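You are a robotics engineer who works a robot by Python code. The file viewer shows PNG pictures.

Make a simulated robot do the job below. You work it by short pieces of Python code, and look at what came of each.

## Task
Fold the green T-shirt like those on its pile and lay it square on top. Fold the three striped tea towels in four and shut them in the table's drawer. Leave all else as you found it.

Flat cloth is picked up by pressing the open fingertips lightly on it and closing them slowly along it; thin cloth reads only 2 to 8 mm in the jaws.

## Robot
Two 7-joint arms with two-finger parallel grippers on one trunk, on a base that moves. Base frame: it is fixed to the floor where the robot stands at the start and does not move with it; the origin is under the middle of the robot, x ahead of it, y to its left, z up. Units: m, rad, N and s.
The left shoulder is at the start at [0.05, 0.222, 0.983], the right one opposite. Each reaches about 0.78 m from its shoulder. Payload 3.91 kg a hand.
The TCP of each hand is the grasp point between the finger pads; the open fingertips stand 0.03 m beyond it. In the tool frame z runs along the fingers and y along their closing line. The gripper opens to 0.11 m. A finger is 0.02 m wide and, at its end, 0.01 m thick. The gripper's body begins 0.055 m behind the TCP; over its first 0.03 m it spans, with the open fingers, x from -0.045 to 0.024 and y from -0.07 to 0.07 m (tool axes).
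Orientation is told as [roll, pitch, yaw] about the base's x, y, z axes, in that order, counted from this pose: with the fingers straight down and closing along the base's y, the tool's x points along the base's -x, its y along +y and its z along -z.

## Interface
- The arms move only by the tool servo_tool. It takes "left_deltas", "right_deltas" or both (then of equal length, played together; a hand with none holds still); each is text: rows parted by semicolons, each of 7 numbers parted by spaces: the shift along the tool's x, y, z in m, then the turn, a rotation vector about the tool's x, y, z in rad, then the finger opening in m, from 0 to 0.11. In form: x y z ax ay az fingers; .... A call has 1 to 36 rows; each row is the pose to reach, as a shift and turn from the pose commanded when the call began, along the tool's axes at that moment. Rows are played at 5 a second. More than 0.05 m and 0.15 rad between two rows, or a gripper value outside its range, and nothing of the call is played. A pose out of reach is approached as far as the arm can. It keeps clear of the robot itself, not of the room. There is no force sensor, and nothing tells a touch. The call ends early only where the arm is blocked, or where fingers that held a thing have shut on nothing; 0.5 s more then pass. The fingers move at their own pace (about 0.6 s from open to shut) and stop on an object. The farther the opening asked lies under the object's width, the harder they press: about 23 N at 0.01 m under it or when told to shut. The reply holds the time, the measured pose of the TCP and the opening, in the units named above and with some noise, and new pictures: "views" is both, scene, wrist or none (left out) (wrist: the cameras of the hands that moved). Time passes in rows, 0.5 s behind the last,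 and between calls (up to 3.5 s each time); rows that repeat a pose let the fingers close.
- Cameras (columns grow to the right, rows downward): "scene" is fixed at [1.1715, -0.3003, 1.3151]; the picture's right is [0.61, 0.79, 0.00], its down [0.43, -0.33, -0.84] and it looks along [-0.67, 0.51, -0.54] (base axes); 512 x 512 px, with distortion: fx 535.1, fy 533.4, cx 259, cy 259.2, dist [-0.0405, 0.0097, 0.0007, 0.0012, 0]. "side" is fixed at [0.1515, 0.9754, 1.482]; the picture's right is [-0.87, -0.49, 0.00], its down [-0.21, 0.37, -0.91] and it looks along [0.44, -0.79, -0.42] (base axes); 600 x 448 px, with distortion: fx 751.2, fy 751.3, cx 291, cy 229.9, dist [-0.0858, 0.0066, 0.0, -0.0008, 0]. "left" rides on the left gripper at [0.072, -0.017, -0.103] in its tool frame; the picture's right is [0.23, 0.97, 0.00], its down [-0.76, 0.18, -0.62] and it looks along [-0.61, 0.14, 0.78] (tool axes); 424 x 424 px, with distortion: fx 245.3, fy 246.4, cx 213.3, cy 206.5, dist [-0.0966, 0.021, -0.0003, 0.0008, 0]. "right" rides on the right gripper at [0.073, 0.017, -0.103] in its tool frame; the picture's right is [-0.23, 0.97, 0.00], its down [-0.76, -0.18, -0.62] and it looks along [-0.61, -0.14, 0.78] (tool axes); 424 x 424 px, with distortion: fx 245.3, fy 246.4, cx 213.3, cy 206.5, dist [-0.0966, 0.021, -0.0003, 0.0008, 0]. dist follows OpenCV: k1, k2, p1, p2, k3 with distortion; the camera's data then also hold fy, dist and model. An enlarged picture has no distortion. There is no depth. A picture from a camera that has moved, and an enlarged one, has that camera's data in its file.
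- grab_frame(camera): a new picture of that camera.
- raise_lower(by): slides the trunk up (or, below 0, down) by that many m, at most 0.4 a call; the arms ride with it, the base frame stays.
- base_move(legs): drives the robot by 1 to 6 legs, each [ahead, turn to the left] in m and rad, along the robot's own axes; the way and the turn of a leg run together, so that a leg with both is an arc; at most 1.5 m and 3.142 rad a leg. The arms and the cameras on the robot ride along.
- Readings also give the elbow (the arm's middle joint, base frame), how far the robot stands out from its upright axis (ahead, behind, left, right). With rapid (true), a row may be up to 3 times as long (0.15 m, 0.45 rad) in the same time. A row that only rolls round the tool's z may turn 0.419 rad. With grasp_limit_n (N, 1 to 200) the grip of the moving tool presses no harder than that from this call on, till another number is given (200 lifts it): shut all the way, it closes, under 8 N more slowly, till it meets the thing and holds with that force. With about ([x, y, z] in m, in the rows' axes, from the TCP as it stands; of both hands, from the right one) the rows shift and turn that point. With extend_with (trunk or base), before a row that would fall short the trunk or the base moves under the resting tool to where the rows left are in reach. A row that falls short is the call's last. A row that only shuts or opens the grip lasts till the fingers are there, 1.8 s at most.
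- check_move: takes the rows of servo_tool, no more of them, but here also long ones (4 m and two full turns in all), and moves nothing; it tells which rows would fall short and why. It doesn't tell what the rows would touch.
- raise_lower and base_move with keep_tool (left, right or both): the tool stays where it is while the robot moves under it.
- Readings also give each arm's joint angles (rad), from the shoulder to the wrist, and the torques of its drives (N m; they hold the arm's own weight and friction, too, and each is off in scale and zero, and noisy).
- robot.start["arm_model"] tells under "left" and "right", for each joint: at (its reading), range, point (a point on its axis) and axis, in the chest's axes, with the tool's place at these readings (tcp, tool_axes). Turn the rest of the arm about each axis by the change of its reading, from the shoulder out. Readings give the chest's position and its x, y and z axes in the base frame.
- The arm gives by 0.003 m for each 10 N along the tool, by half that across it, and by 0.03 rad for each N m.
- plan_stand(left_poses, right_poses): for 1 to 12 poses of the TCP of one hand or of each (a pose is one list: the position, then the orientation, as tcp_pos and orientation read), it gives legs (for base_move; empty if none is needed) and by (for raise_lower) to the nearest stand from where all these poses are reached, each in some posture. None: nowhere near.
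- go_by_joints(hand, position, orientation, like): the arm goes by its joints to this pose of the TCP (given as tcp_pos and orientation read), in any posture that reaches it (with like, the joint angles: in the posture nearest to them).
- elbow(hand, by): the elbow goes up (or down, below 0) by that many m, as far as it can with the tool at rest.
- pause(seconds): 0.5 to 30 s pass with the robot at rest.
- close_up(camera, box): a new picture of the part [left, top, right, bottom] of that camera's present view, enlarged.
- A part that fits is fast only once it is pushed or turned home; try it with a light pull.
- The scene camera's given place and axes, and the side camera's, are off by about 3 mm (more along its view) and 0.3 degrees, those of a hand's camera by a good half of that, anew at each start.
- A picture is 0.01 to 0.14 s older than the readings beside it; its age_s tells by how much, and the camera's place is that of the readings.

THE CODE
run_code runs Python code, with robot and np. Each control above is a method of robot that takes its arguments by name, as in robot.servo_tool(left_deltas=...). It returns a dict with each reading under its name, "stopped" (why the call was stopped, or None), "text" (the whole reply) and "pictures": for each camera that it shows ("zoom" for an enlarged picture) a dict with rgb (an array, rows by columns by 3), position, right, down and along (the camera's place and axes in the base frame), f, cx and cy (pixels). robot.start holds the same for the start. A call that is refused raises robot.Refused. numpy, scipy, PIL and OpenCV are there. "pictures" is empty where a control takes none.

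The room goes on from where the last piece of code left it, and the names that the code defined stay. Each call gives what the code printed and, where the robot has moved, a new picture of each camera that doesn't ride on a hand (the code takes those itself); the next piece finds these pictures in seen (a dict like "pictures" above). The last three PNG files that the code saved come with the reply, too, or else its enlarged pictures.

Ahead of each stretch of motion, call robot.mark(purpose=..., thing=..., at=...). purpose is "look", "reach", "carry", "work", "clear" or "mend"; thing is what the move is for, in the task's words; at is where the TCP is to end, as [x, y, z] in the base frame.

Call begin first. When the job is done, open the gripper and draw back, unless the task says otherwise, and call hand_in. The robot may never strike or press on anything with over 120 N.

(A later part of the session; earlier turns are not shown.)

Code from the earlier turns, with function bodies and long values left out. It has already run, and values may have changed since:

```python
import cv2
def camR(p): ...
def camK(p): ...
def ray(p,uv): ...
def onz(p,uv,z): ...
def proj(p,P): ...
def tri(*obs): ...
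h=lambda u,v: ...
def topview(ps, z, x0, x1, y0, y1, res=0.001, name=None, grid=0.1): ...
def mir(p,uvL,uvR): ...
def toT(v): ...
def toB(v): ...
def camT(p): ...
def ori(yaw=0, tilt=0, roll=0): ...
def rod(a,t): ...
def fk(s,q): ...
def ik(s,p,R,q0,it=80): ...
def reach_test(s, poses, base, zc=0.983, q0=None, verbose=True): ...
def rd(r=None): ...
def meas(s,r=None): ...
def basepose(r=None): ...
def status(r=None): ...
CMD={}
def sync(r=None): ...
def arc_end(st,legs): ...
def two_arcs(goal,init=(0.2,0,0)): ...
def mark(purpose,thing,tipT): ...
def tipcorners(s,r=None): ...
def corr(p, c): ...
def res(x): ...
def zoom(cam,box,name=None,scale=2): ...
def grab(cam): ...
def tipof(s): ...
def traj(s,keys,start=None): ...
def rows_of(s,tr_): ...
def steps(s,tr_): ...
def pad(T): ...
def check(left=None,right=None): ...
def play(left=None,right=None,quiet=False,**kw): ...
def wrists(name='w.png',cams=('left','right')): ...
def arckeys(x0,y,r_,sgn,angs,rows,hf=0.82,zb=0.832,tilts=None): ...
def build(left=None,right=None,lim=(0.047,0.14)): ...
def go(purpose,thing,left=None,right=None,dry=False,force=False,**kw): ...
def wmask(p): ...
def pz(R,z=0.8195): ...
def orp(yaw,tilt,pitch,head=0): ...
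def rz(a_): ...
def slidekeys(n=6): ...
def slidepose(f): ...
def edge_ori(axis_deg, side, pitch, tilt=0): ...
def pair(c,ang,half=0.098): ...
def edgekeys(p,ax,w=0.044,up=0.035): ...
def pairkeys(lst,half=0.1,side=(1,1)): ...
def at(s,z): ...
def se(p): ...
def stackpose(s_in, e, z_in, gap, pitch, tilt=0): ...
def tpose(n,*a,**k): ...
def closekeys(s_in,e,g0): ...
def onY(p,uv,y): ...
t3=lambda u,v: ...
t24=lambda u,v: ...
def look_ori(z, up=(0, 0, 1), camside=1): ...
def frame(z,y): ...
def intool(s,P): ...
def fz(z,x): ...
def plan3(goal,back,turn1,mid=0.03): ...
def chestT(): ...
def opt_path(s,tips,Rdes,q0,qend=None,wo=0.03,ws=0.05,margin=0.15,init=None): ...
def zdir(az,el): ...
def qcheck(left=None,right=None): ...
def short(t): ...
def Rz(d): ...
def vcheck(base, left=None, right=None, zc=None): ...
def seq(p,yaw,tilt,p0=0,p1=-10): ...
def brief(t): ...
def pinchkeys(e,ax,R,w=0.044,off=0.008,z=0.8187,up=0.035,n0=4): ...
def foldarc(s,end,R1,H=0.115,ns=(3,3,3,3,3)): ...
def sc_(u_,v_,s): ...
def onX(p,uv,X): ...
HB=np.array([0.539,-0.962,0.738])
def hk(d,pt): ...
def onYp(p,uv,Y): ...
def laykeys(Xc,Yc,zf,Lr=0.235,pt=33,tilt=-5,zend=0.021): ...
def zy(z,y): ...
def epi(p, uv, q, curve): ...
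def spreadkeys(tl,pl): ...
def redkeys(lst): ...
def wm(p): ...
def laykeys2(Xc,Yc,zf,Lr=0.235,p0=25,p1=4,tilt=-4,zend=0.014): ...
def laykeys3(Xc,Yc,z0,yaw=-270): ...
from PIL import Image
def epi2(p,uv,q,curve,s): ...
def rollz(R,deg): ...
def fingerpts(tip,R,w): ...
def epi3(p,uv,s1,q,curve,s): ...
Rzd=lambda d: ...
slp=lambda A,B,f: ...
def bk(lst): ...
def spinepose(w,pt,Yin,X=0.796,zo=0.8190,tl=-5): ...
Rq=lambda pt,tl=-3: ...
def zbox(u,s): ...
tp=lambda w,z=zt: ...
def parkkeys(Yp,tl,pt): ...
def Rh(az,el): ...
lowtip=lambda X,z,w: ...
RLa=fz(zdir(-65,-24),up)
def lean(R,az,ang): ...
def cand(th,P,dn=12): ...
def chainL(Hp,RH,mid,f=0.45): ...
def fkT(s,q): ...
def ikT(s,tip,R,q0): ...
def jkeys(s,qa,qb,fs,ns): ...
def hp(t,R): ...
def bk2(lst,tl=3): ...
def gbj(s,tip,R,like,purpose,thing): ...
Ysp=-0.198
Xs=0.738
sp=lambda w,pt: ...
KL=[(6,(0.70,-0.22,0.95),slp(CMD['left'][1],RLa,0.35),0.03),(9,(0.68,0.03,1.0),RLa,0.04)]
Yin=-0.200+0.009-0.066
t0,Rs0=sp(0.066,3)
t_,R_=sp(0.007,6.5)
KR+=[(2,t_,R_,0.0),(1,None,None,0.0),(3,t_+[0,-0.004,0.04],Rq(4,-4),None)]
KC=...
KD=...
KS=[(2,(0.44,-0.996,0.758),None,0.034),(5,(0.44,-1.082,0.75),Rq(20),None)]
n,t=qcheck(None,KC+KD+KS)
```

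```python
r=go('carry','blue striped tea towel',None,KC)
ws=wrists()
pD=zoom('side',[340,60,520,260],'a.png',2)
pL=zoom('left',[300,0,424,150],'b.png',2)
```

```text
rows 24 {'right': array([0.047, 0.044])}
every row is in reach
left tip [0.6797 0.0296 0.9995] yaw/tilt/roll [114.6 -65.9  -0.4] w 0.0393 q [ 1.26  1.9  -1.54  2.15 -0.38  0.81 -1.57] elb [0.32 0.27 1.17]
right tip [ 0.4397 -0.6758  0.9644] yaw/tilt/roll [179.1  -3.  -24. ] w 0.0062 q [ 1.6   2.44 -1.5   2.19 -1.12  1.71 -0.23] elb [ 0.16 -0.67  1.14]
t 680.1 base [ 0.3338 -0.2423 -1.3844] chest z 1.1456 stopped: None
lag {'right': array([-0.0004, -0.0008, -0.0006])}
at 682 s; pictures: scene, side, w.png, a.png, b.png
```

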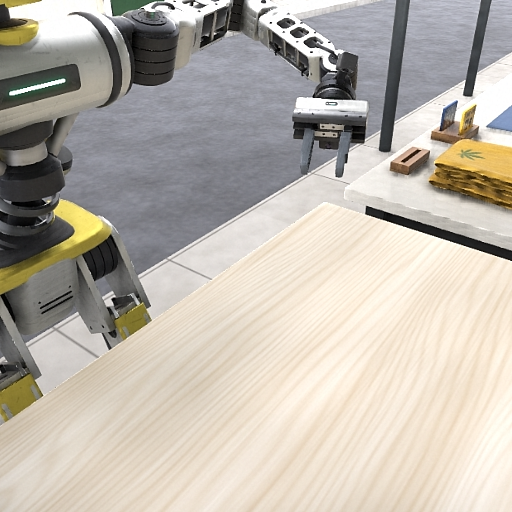

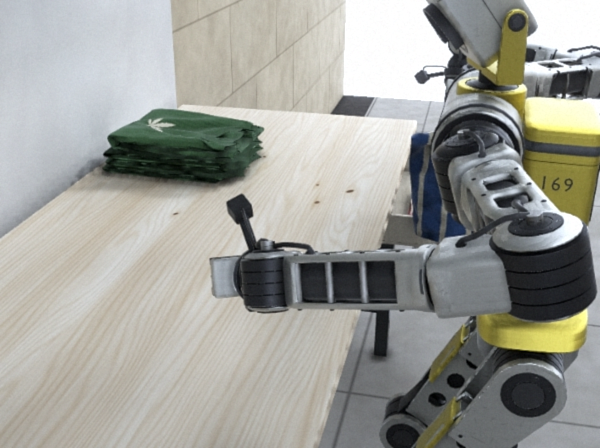

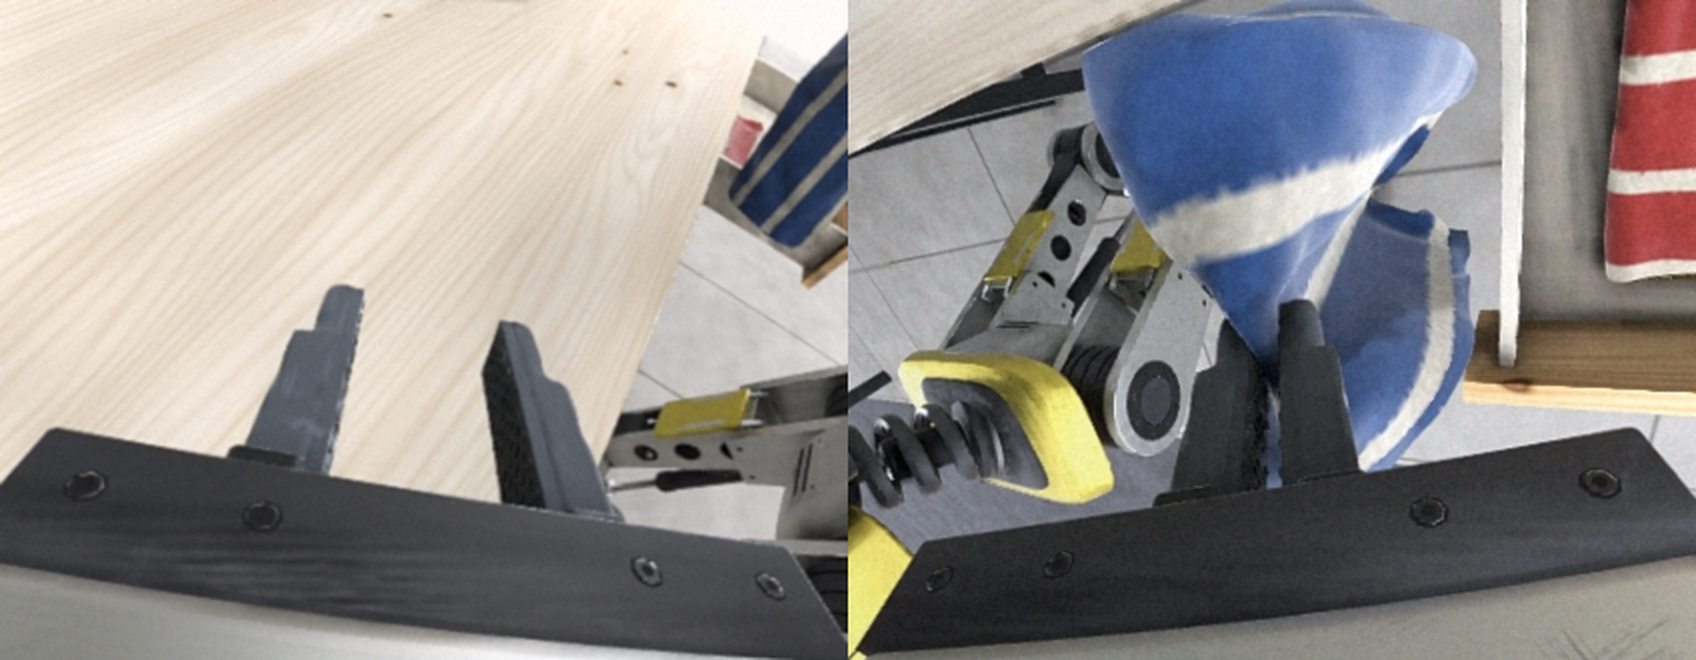

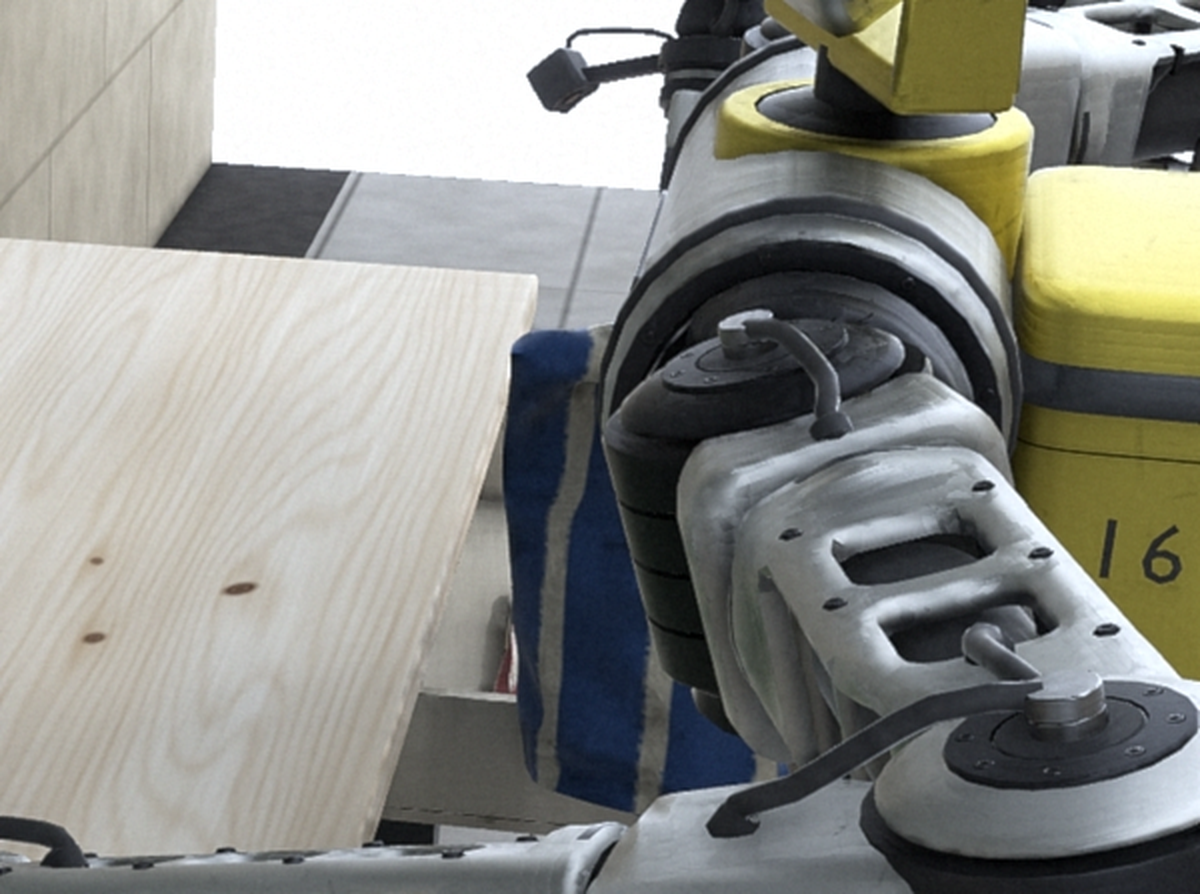

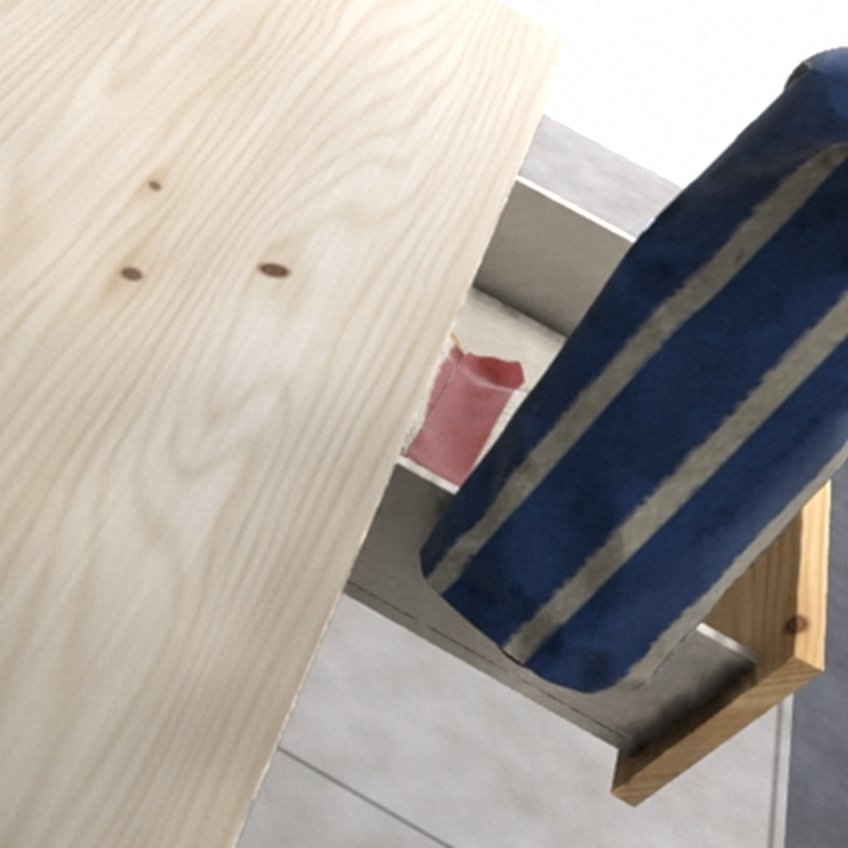

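```python
print(tri((pD,h(547,789)),(pL,h(438,595))),tri((pD,h(647,812)),(pL,h(516,661))))
for uv in [(547,789),(647,812)]: print(np.round(onYp(pD,h(*uv),-0.675),3))
for uv in [(420,570),(438,595),(516,661),(590,692),(640,688)]: print(np.round(onYp(pL,h(*uv),-0.675),3))
pR=ws[1]
for uv in [(1607-848,270),(1612-848,180),(1622-848,60)]: print('red spine',np.round(onz(pR,h(*uv),0.715),3))
for uv in [(1510-848,300),(1512-848,50)]: print('rim',np.round(onz(pR,h(*uv),0.773),3))
```

```text
(array([ 0.4872, -0.6346,  0.7593]), [0.0004, 0.0004]) (array([ 0.4364, -0.6146,  0.7606]), [0.0015, 0.0015])
[ 0.489 -0.675  0.741]
[ 0.438 -0.675  0.733]
[ 0.496 -0.675  0.746]
[ 0.478 -0.675  0.74 ]
[ 0.418 -0.675  0.729]
[ 0.375 -0.675  0.734]
[ 0.358 -0.675  0.748]
red spine [ 0.353 -0.793  0.715]
red spine [ 0.412 -0.789  0.715]
red spine [ 0.477 -0.788  0.715]
rim [ 0.359 -0.734  0.773]
rim [ 0.494 -0.733  0.773]
at 682 s; pictures: none, as the robot has not moved
```

```python
r=go('carry','blue striped tea towel',None,[(4,(0.44,-0.76,0.94),Rq(-20),None),(4,(0.44,-0.84,0.922),Rq(-16),None)])
ws=wrists()
pD=zoom('side',[360,110,490,260],'a.png',2)
pL=zoom('left',[300,0,424,150],'b.png',2)
```

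```text
rows 8 {'right': array([0.029, 0.02 ])}
every row is in reach
left tip [0.6798 0.0296 0.9997] yaw/tilt/roll [114.8 -66.   -0.4] w 0.0393 q [ 1.26  1.9  -1.54  2.15 -0.38  0.81 -1.57] elb [0.32 0.27 1.17]
right tip [ 0.4404 -0.8418  0.9223] yaw/tilt/roll [179.6  -3.2 -16. ] w 0.0062 q [ 1.61  2.21 -1.62  1.58 -1.34  1.68 -0.64] elb [ 0.21 -0.71  1.14]
t 684.2 base [ 0.3338 -0.2423 -1.3844] chest z 1.1452 stopped: None
lag {'right': array([ 0.0003, -0.0018,  0.0003])}
at 686 s; pictures: scene, side, w.png, a.png, b.png
```

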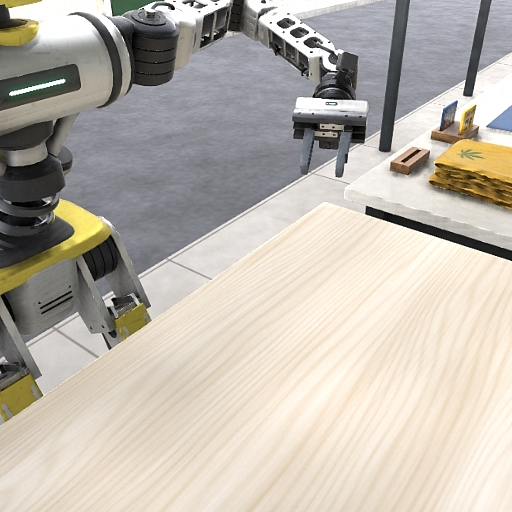

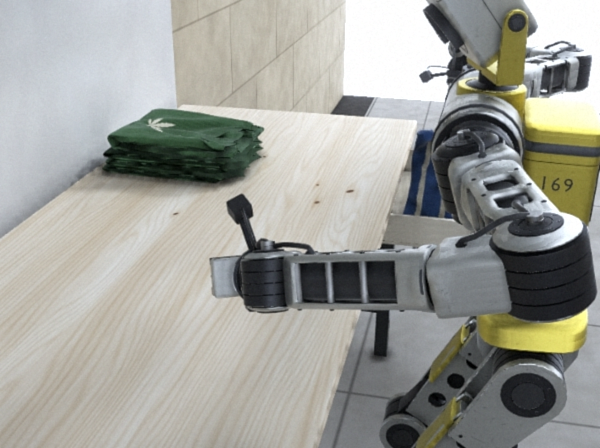

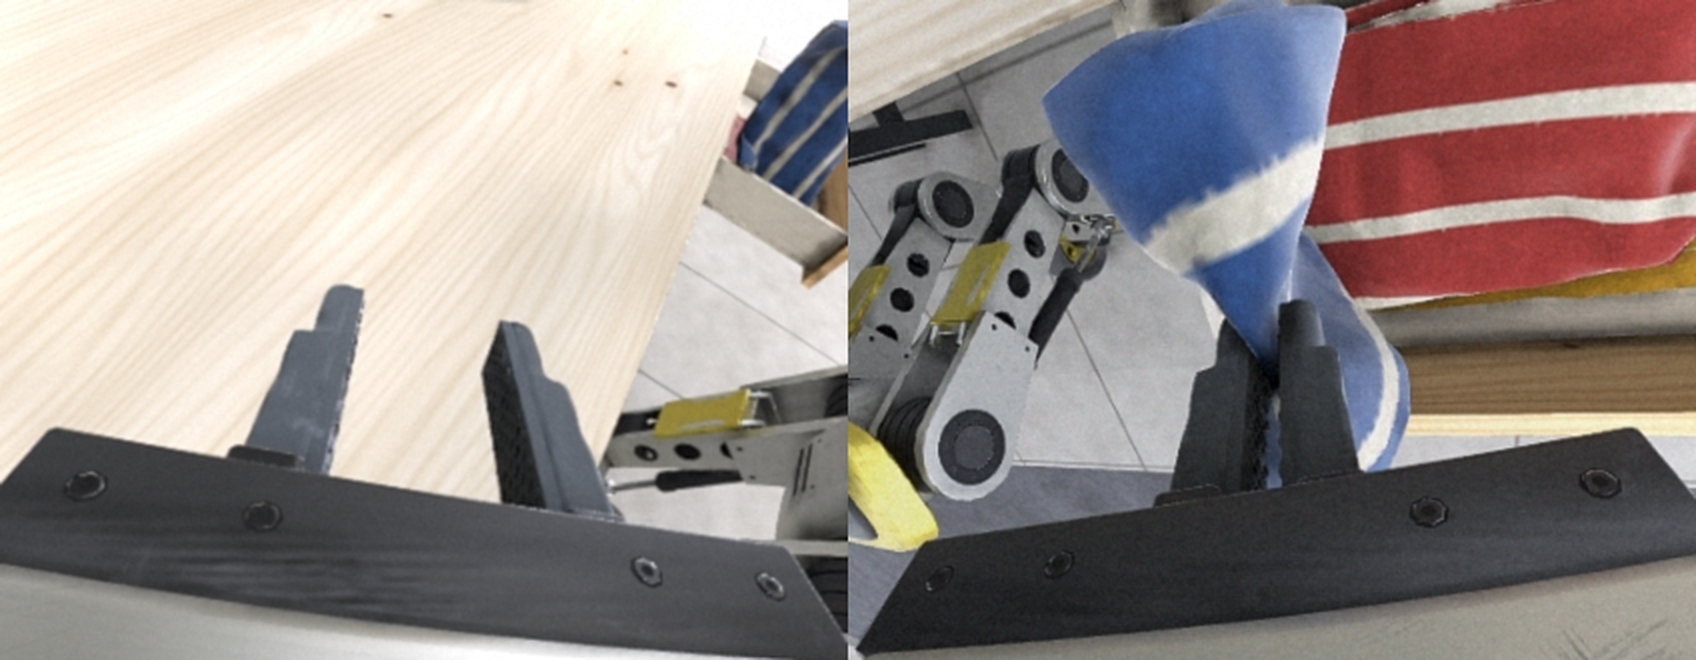

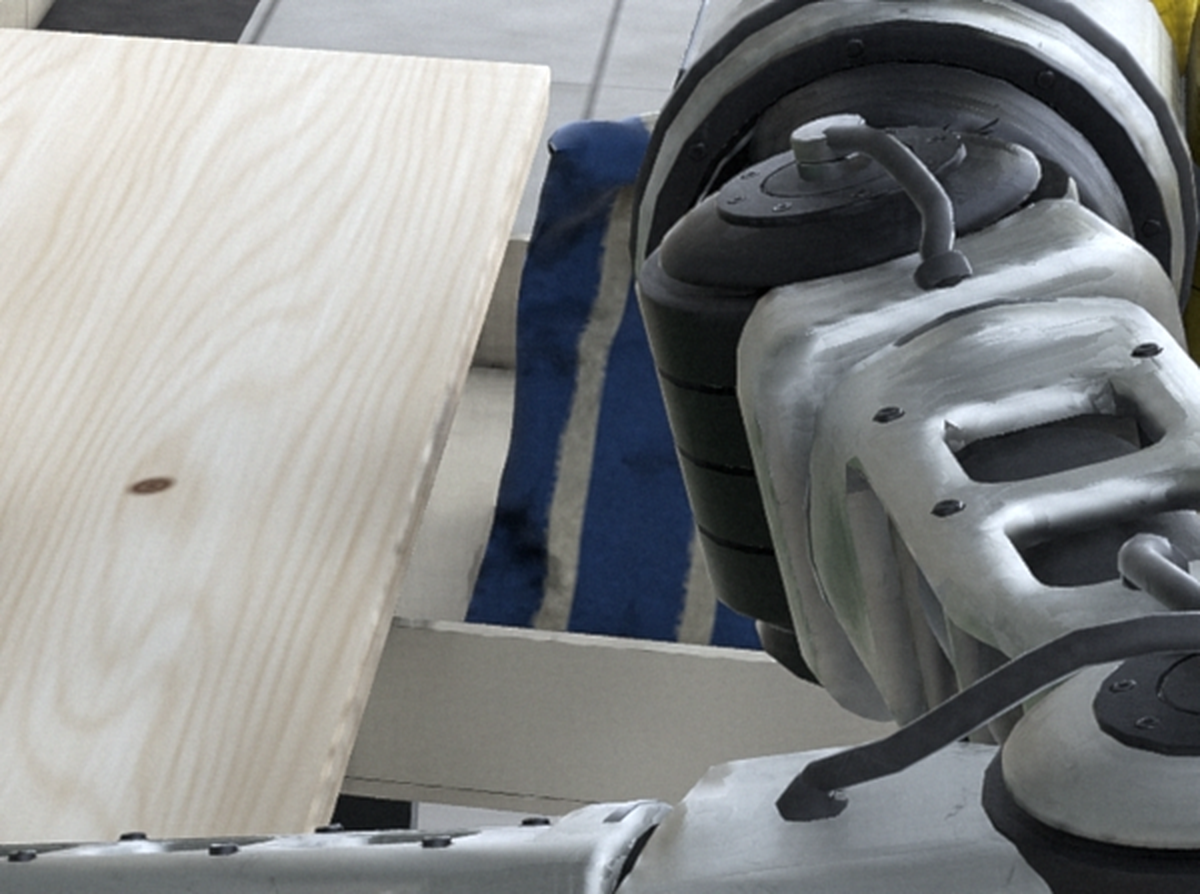

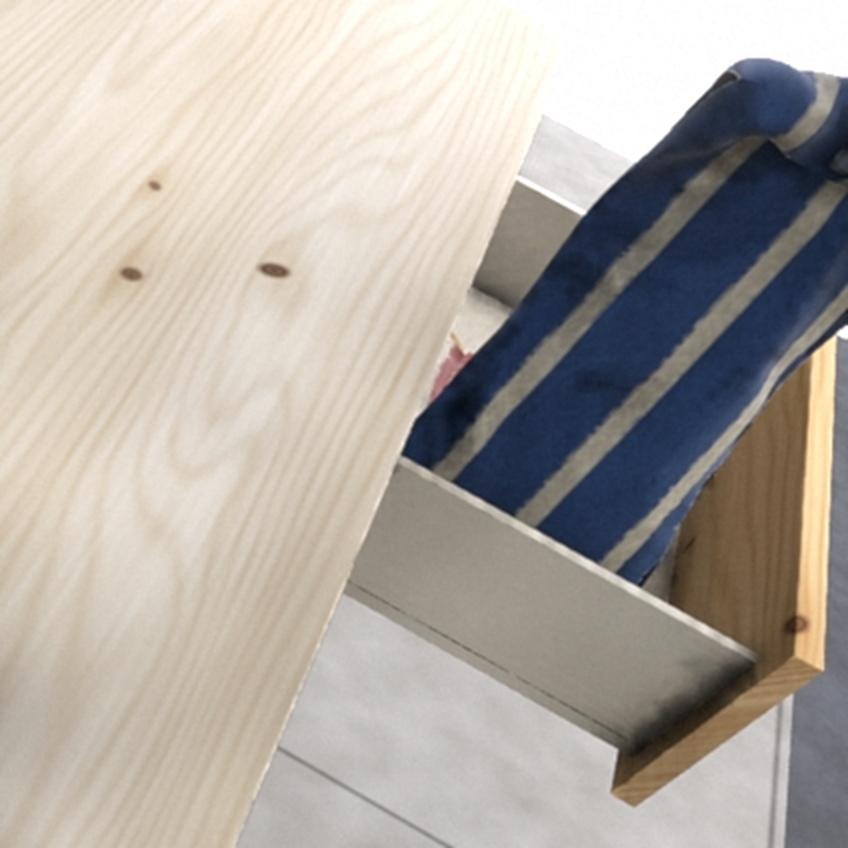

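```python
cur=[(625,190),(615,270),(592,350),(575,450),(562,550),(553,628)]
for uv in [(740,155),(690,195),(620,275),(540,360),(490,420),(450,470)]:
    print(uv,epi(pL,uv,pD,cur))
print(np.round(pD['position'],3),np.round(pL['position'],3))
for uv in [(553,628),(562,550),(575,450)]:
    print([np.round(onYp(pD,h(*uv),y),3) for y in (-0.78,-0.82)])
```

```text
(740, 155) (array([ 0.49 , -0.811,  0.917]), [0.0001, 0.0001])
(690, 195) (array([ 0.492 , -0.8332,  0.891 ]), [0.0001, 0.0001])
(620, 275) (array([ 0.4973, -0.8049,  0.8589]), [0.0002, 0.0002])
(540, 360) (array([ 0.501 , -0.8001,  0.8127]), [0.0002, 0.0002])
(490, 420) (array([ 0.5021, -0.7888,  0.7809]), [0.0, 0.0])
(450, 470) (array([ 0.5026, -0.7775,  0.7539]), [0.0, 0.0])
[0.402 0.9   1.483] [0.656 0.116 1.118]
[array([ 0.503, -0.78 ,  0.748]), array([ 0.505, -0.82 ,  0.73 ])]
[array([ 0.502, -0.78 ,  0.782]), array([ 0.504, -0.82 ,  0.765])]
[array([ 0.5  , -0.78 ,  0.826]), array([ 0.502, -0.82 ,  0.81 ])]
at 686 s; pictures: none, as the robot has not moved
```

```python
KD=[(2,(0.44,-0.868,0.918),Rq(-13),None),(4,(0.44,-0.923,0.855),Rq(-9),None),(4,(0.44,-0.979,0.79),Rq(-3),None),(3,(0.44,-1.005,0.759),Rq(-1),None)]
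r=go('carry','blue striped tea towel',None,KD)
ws=wrists()
pD=zoom('side',[360,130,490,240],'a.png',2)
pL=zoom('left',[330,20,424,130],'b.png',2)
```

```text
rows 13 {'right': array([0.024, 0.029])}
every row is in reach
left tip [0.6796 0.0295 0.9995] yaw/tilt/roll [114.6 -65.9  -0.4] w 0.0393 q [ 1.26  1.9  -1.54  2.15 -0.38  0.81 -1.57] elb [0.32 0.27 1.17]
right tip [ 0.4411 -1.0066  0.7602] yaw/tilt/roll [-179.6   -3.    -0.6] w 0.0062 q [ 1.31  1.54 -2.58  0.61 -0.3   0.98 -1.4 ] elb [ 0.38 -0.76  1.12]
t 689.0 base [ 0.3338 -0.2423 -1.3844] chest z 1.1456 stopped: None
lag {'right': array([ 0.0011, -0.0013,  0.0012])}
at 689 s; pictures: scene, side, w.png, a.png, b.png
```

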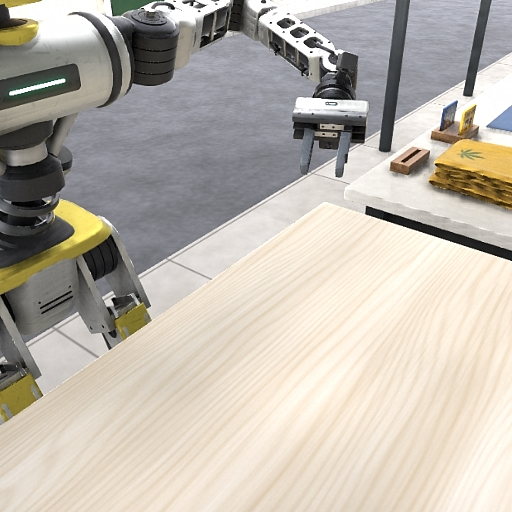

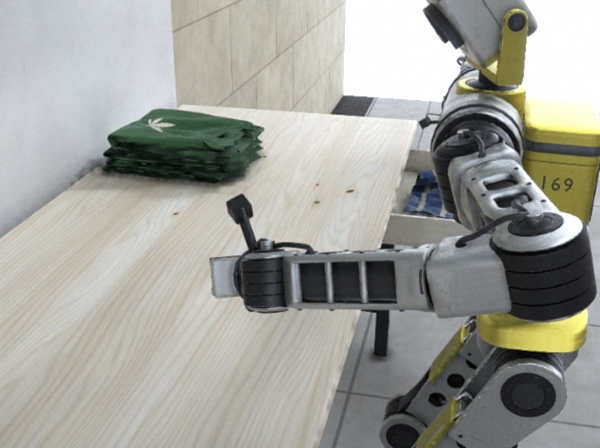

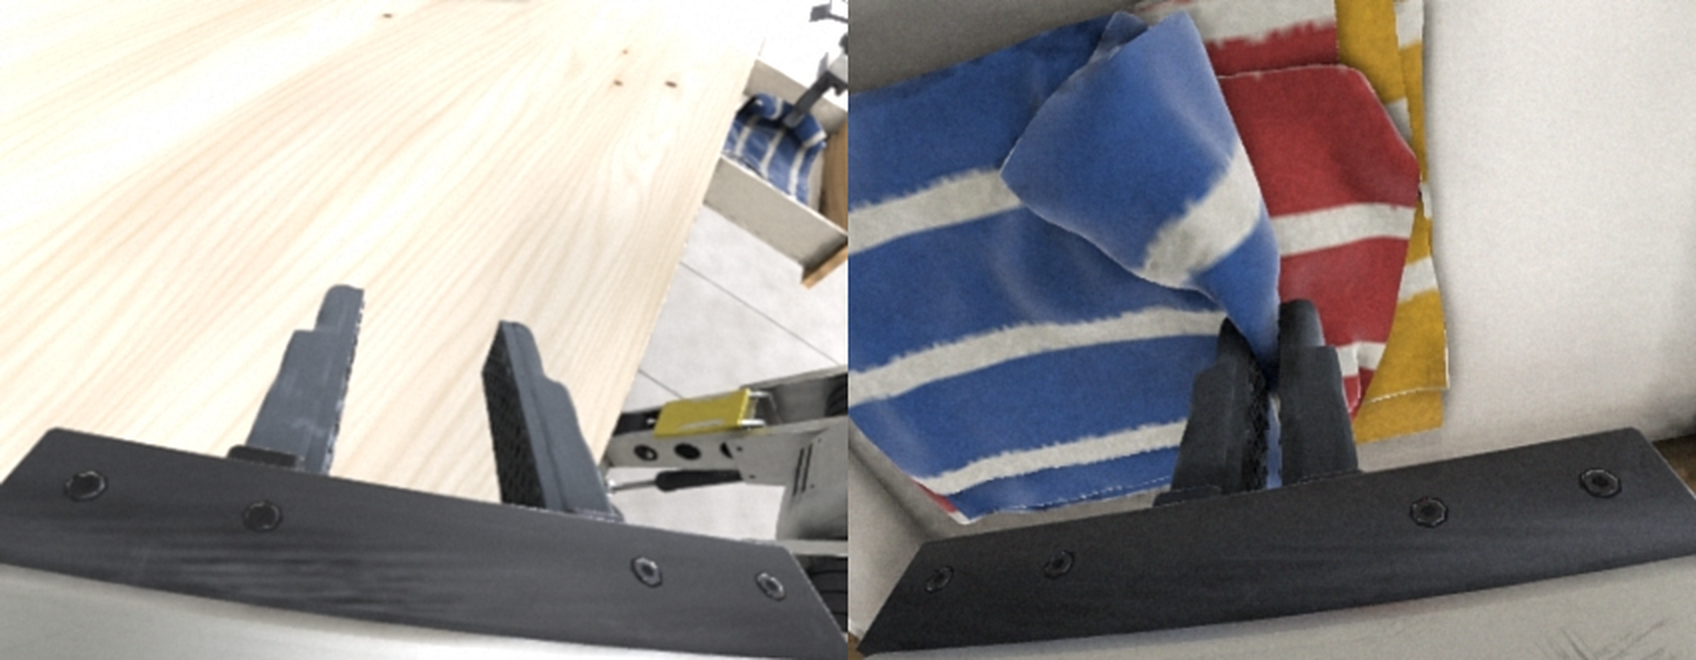

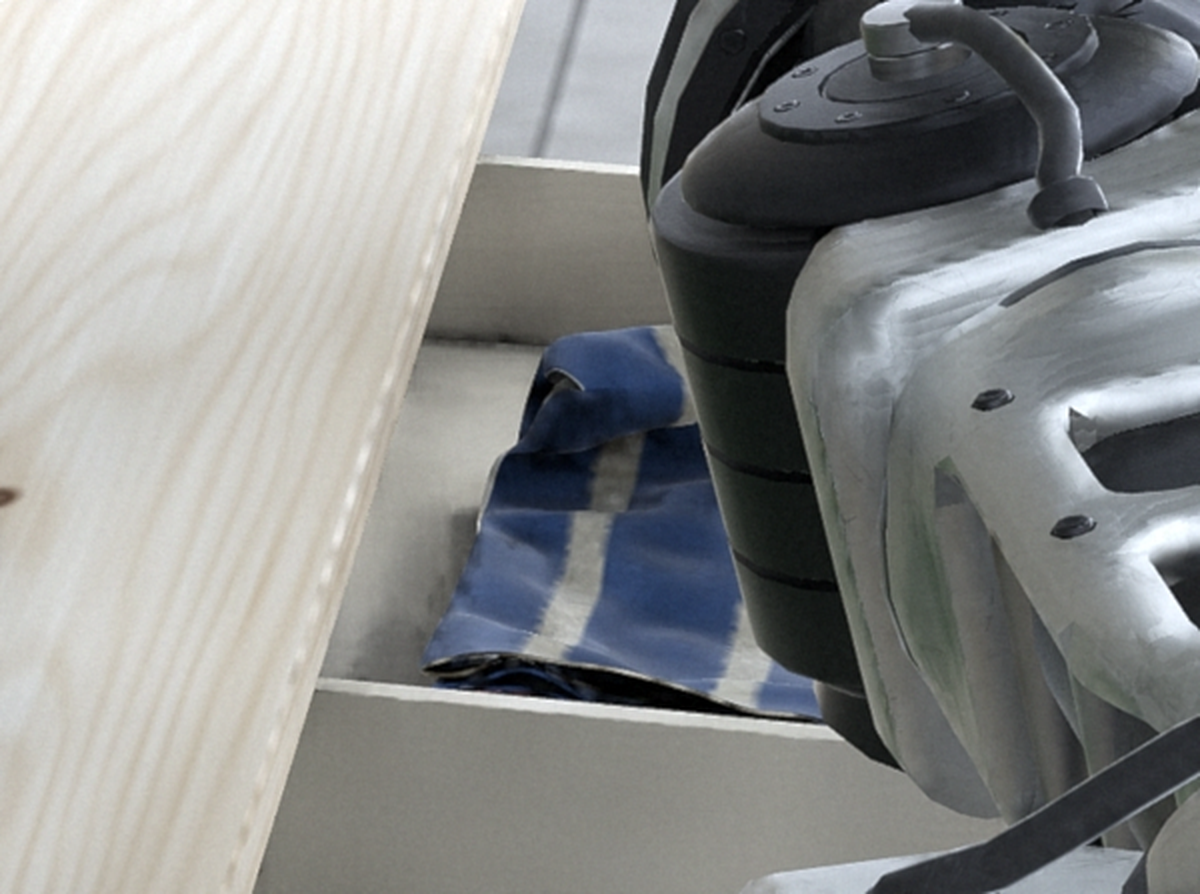

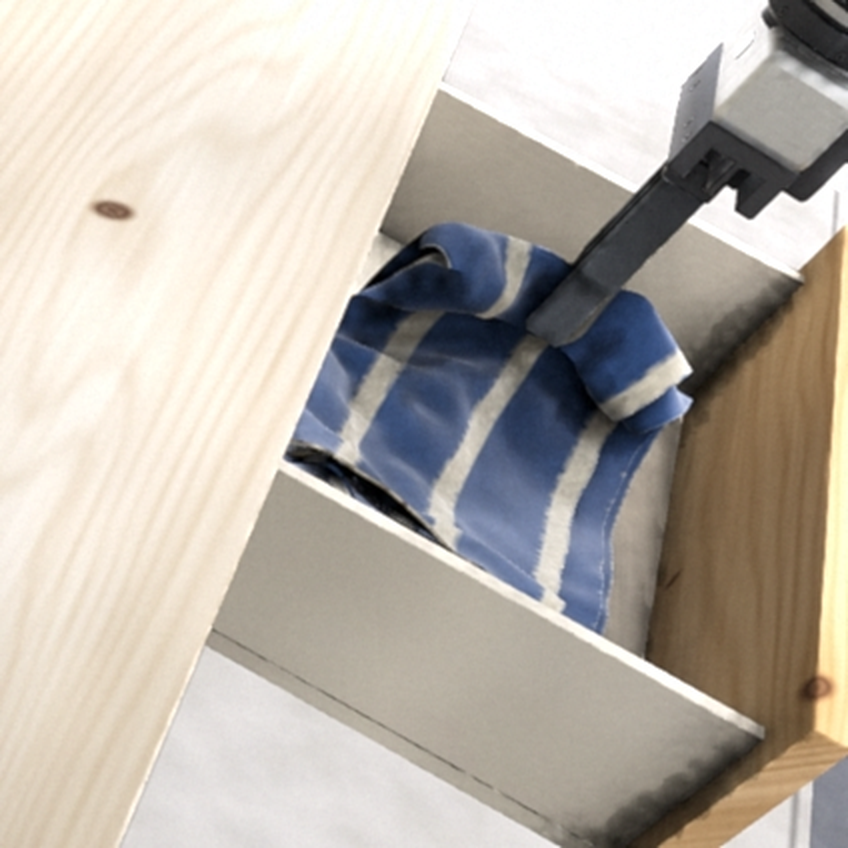

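```python
KS=[(2,(0.44,-0.989,0.758),None,0.034),(6,(0.44,-1.080,0.750),Rq(19),None),(4,(0.44,-1.045,0.83),Rq(12),None),(4,(0.435,-0.96,0.90),Rq(2),None)]
n,t=qcheck(None,KS);print(n,short(t))
if 'every' in t:
    r=go('work','blue striped tea towel',None,KS)
    ws=wrists()
    pD=zoom('side',[360,130,490,240],'a.png',2)
    pL=zoom('left',[330,20,424,130],'b.png',2)
```

```text
16 every row is in reach
rows 16 {'right': array([0.036, 0.068])}
every row is in reach
left tip [0.68   0.0294 0.9994] yaw/tilt/roll [114.8 -65.9  -0.4] w 0.0393 q [ 1.28  1.9  -1.57  2.14 -0.39  0.81 -1.57] elb [0.32 0.27 1.17]
right tip [ 0.4361 -0.9619  0.901 ] yaw/tilt/roll [-179.7   -3.     2.3] w 0.0341 q [ 0.93  2.08 -1.52  1.3  -1.09  1.11 -0.9 ] elb [ 0.27 -0.73  1.22]
t 692.7 base [ 0.3338 -0.2423 -1.3844] chest z 1.1484 stopped: None
lag {'right': array([ 0.0011, -0.0018,  0.001 ])}
at 693 s; pictures: scene, side, w.png, a.png, b.png
```

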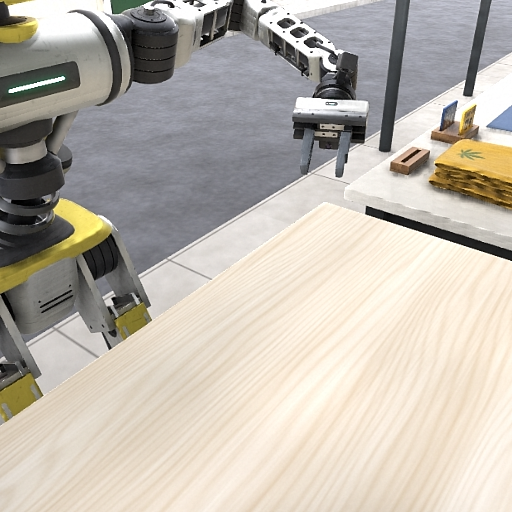

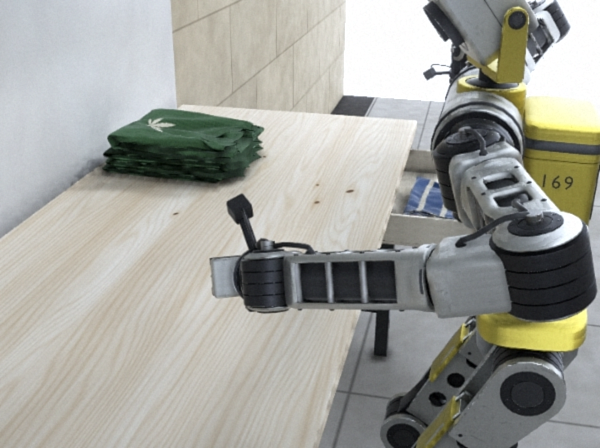

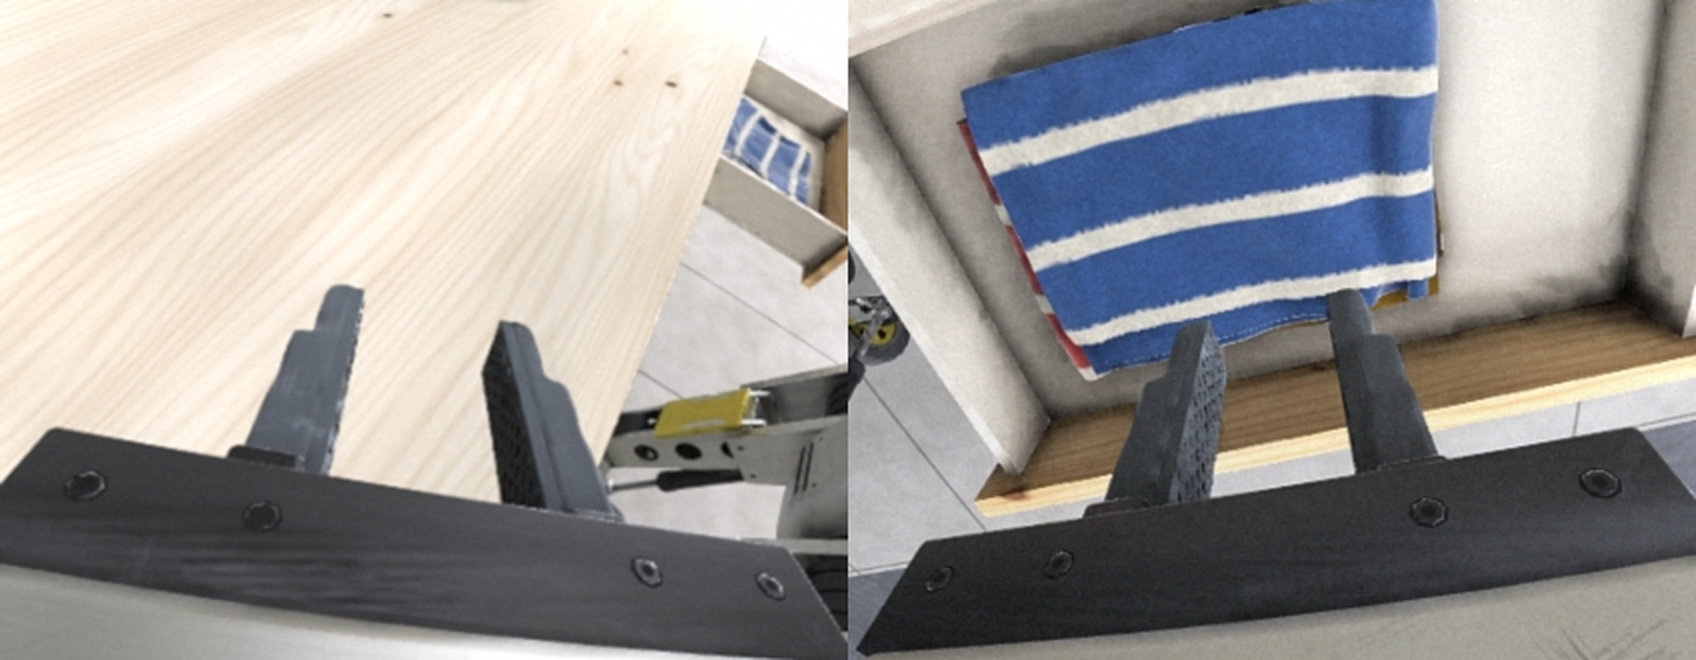

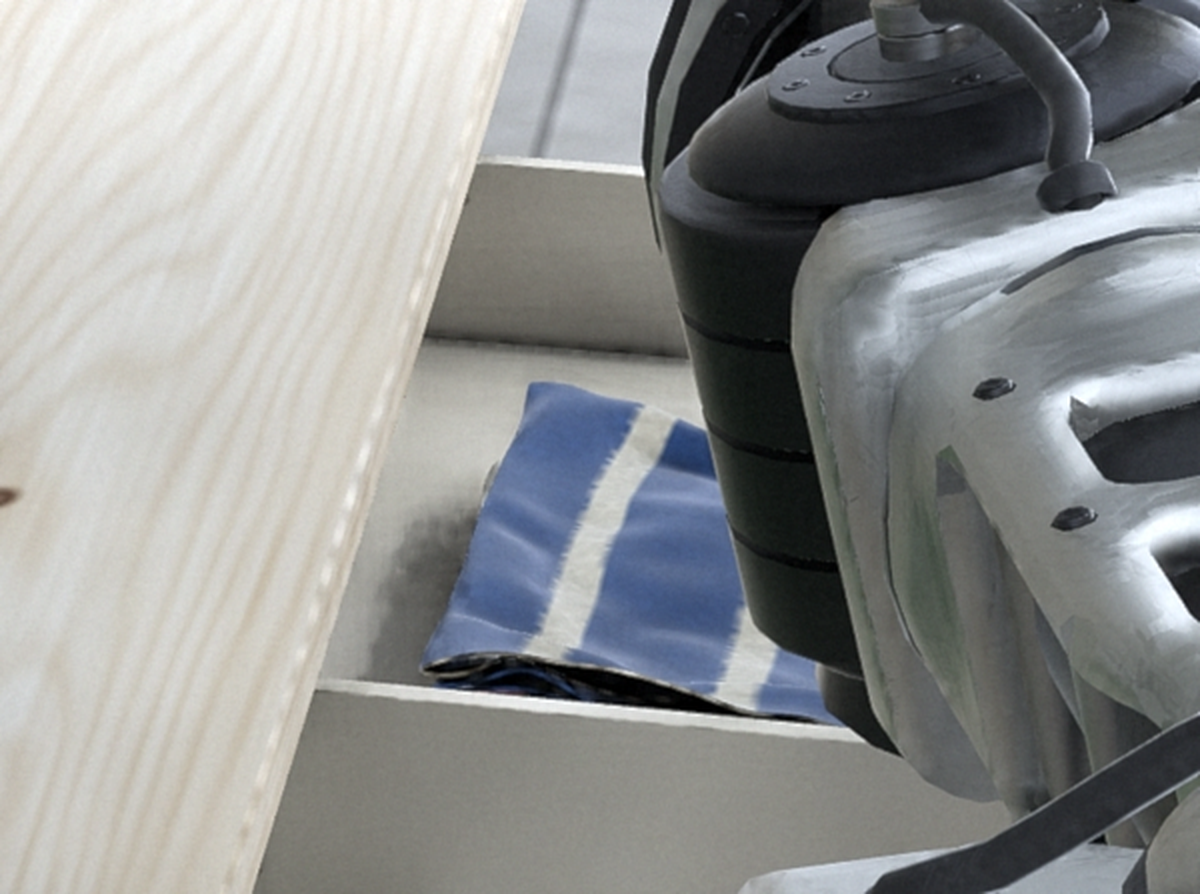

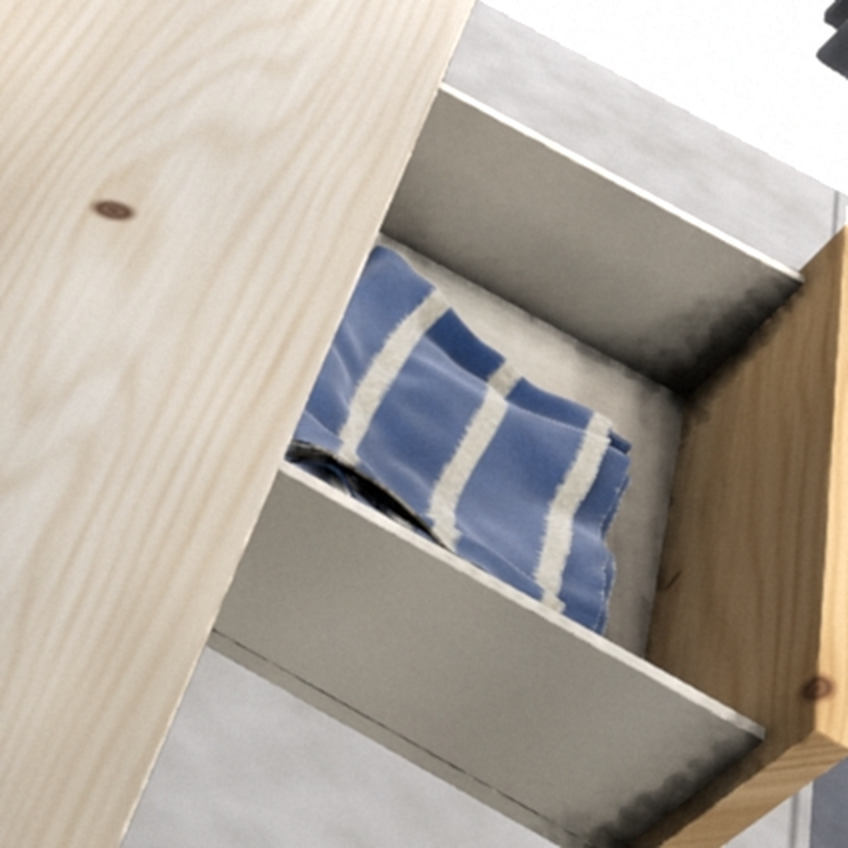

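```python
pR=ws[1];f=lambda u,v:h(u-848,v)
print('near rear corner',tri((pR,f(963,92)),(pD,h(423,669))))
print('near stripe1',tri((pR,f(985,163)),(pD,h(548,660))))
print('near stripe2',tri((pR,f(1033,260)),(pD,h(733,705))))
print('near stripe3',tri((pR,f(1075,338)),(pL,h(552,606))))
print('spine stripe1',tri((pR,f(1437,80)),(pD,h(660,412))))
print('spine stripe3',tri((pR,f(1435,268)),(pL,h(600,416))))
pR2=zoom('right',[20,0,320,220],'a.png',2)
pD2=zoom('side',[395,190,450,225],'b.png',2)
topview([wm(grab('right'))],0.732,0.28,0.6,-1.22,-0.72,0.0005,'c.png',0.05);
```

```text
near rear corner (array([ 0.5386, -0.8174,  0.7355]), [0.0012, 0.0012])
near stripe1 (array([ 0.5021, -0.8155,  0.7434]), [0.0001, 0.0001])
near stripe2 (array([ 0.4446, -0.8123,  0.7359]), [0.0013, 0.0013])
near stripe3 (array([ 0.3861, -0.8137,  0.7338]), [0.0001, 0.0001])
spine stripe1 (array([ 0.4837, -1.0663,  0.731 ]), [0.0019, 0.0019])
spine stripe3 (array([ 0.3722, -1.0618,  0.7198]), [0.0007, 0.0007])
at 693 s; pictures: a.png, b.png, c.png
```

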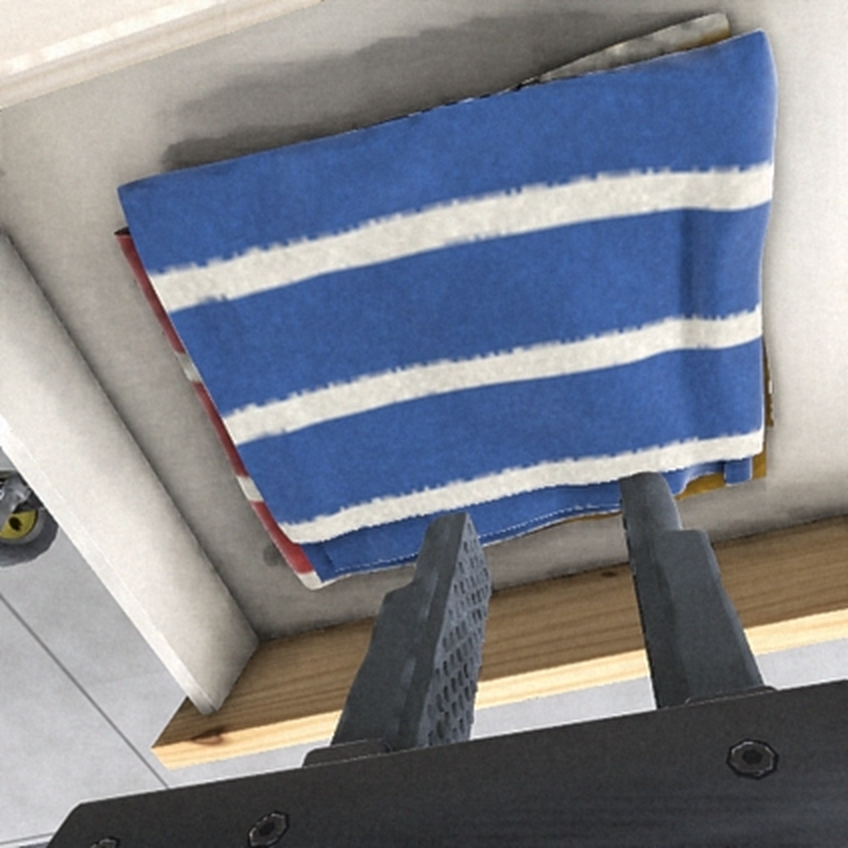

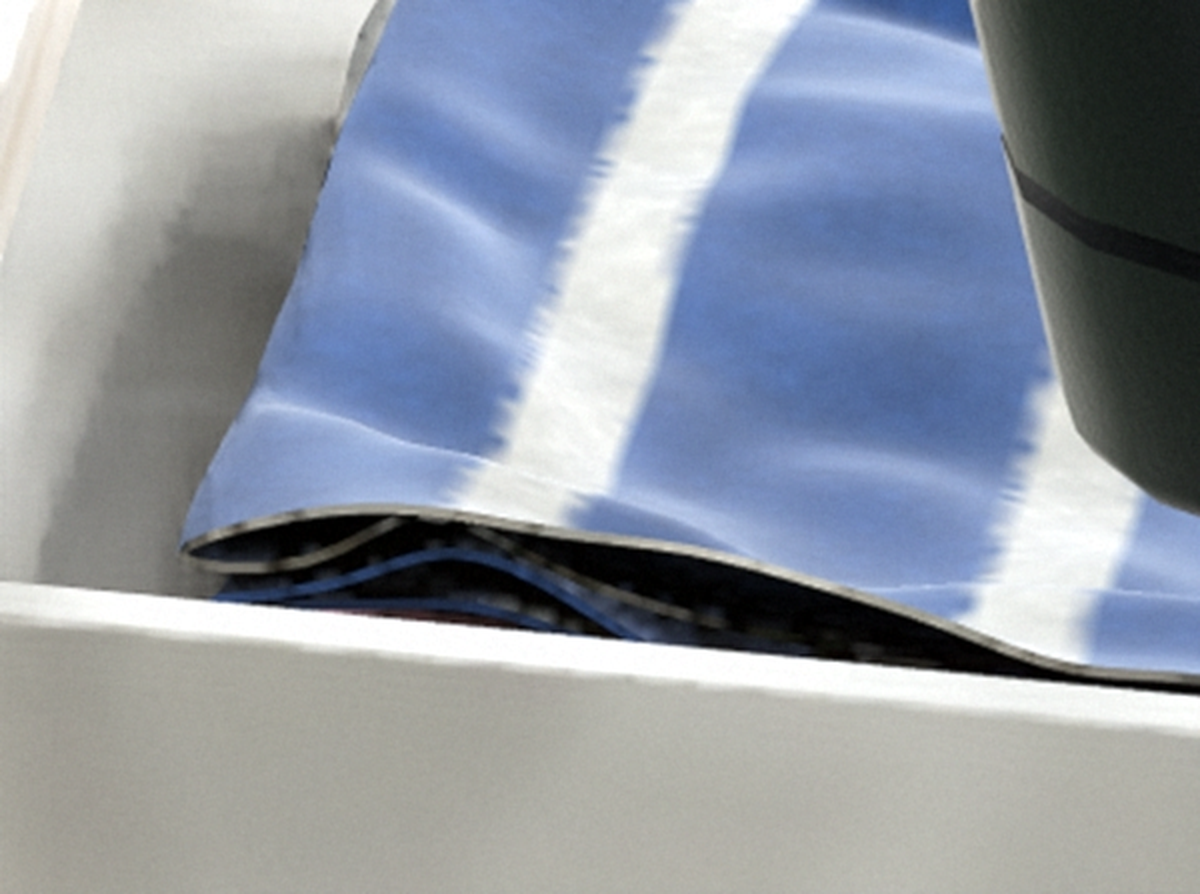

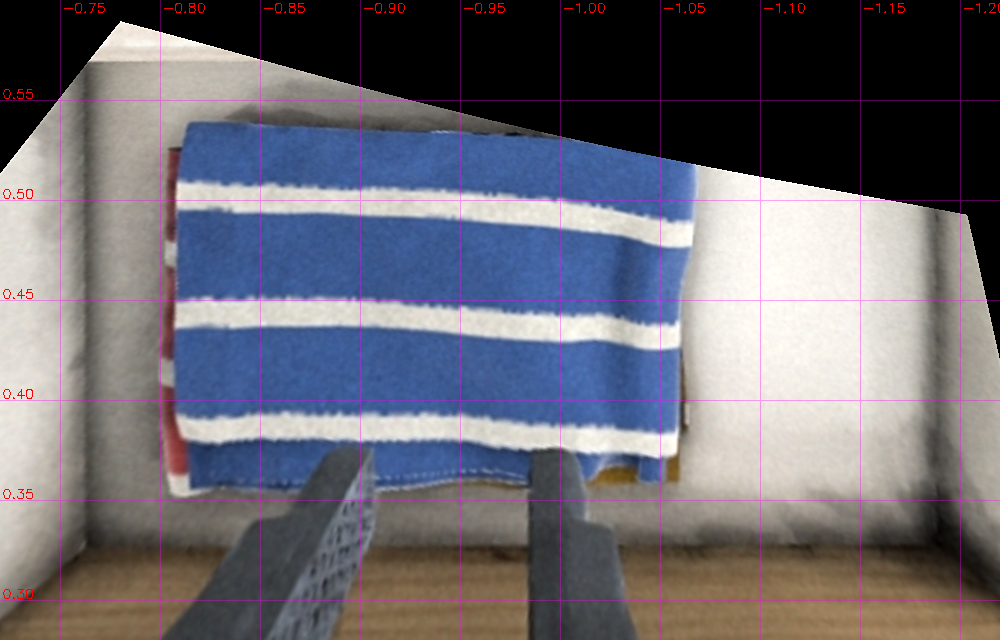

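```python
tg,Rg=hk(0.286,14)
pre=tg-Rg[:,2]*0.075
KR=[(6,(0.32,-0.935,0.875),slp(CMD['right'][1],Rg,0.55),0.03),(7,pre,Rg,0.027)]
KH=[(4,tg,Rg,0.027)]+[(4,*hk(d,p),None) for d,p in [(0.22,26),(0.14,36),(0.05,46),(0,52)]]
n,t=qcheck(None,KR+KH);print(n,short(t))
if 'every' in t:
    r=go('reach','drawer',None,KR)
    pR=grab('right');im=cv2.resize(pR['rgb'],(848,848),interpolation=cv2.INTER_LANCZOS4)
    for y in (-0.905,-0.962,-1.04):
        u=proj(pR,np.array([HB[0]-0.286,y,HB[2]]))*2;cv2.circle(im,(int(u[0]),int(u[1])),4,(255,0,255),1)
    Image.fromarray(im).save('a.png')
```

```text
35 every row is in reach
rows 15 {'right': array([0.023, 0.125])}
every row is in reach
left tip [0.6797 0.0296 0.9995] yaw/tilt/roll [114.8 -65.9  -0.3] w 0.0393 q [ 1.28  1.9  -1.56  2.15 -0.39  0.81 -1.56] elb [0.32 0.27 1.17]
right tip [ 0.2408 -0.942   0.7908] yaw/tilt/roll [-95.8  21.7  15.4] w 0.0281 q [ 1.45  2.56 -2.19  1.46 -1.15  0.46 -2.92] elb [ 0.13 -0.64  1.16]
t 696.1 base [ 0.3338 -0.2423 -1.3844] chest z 1.1453 stopped: None
lag {'right': array([ 0.0009, -0.0019, -0.0004])}
at 696 s; pictures: scene, side, a.png
```

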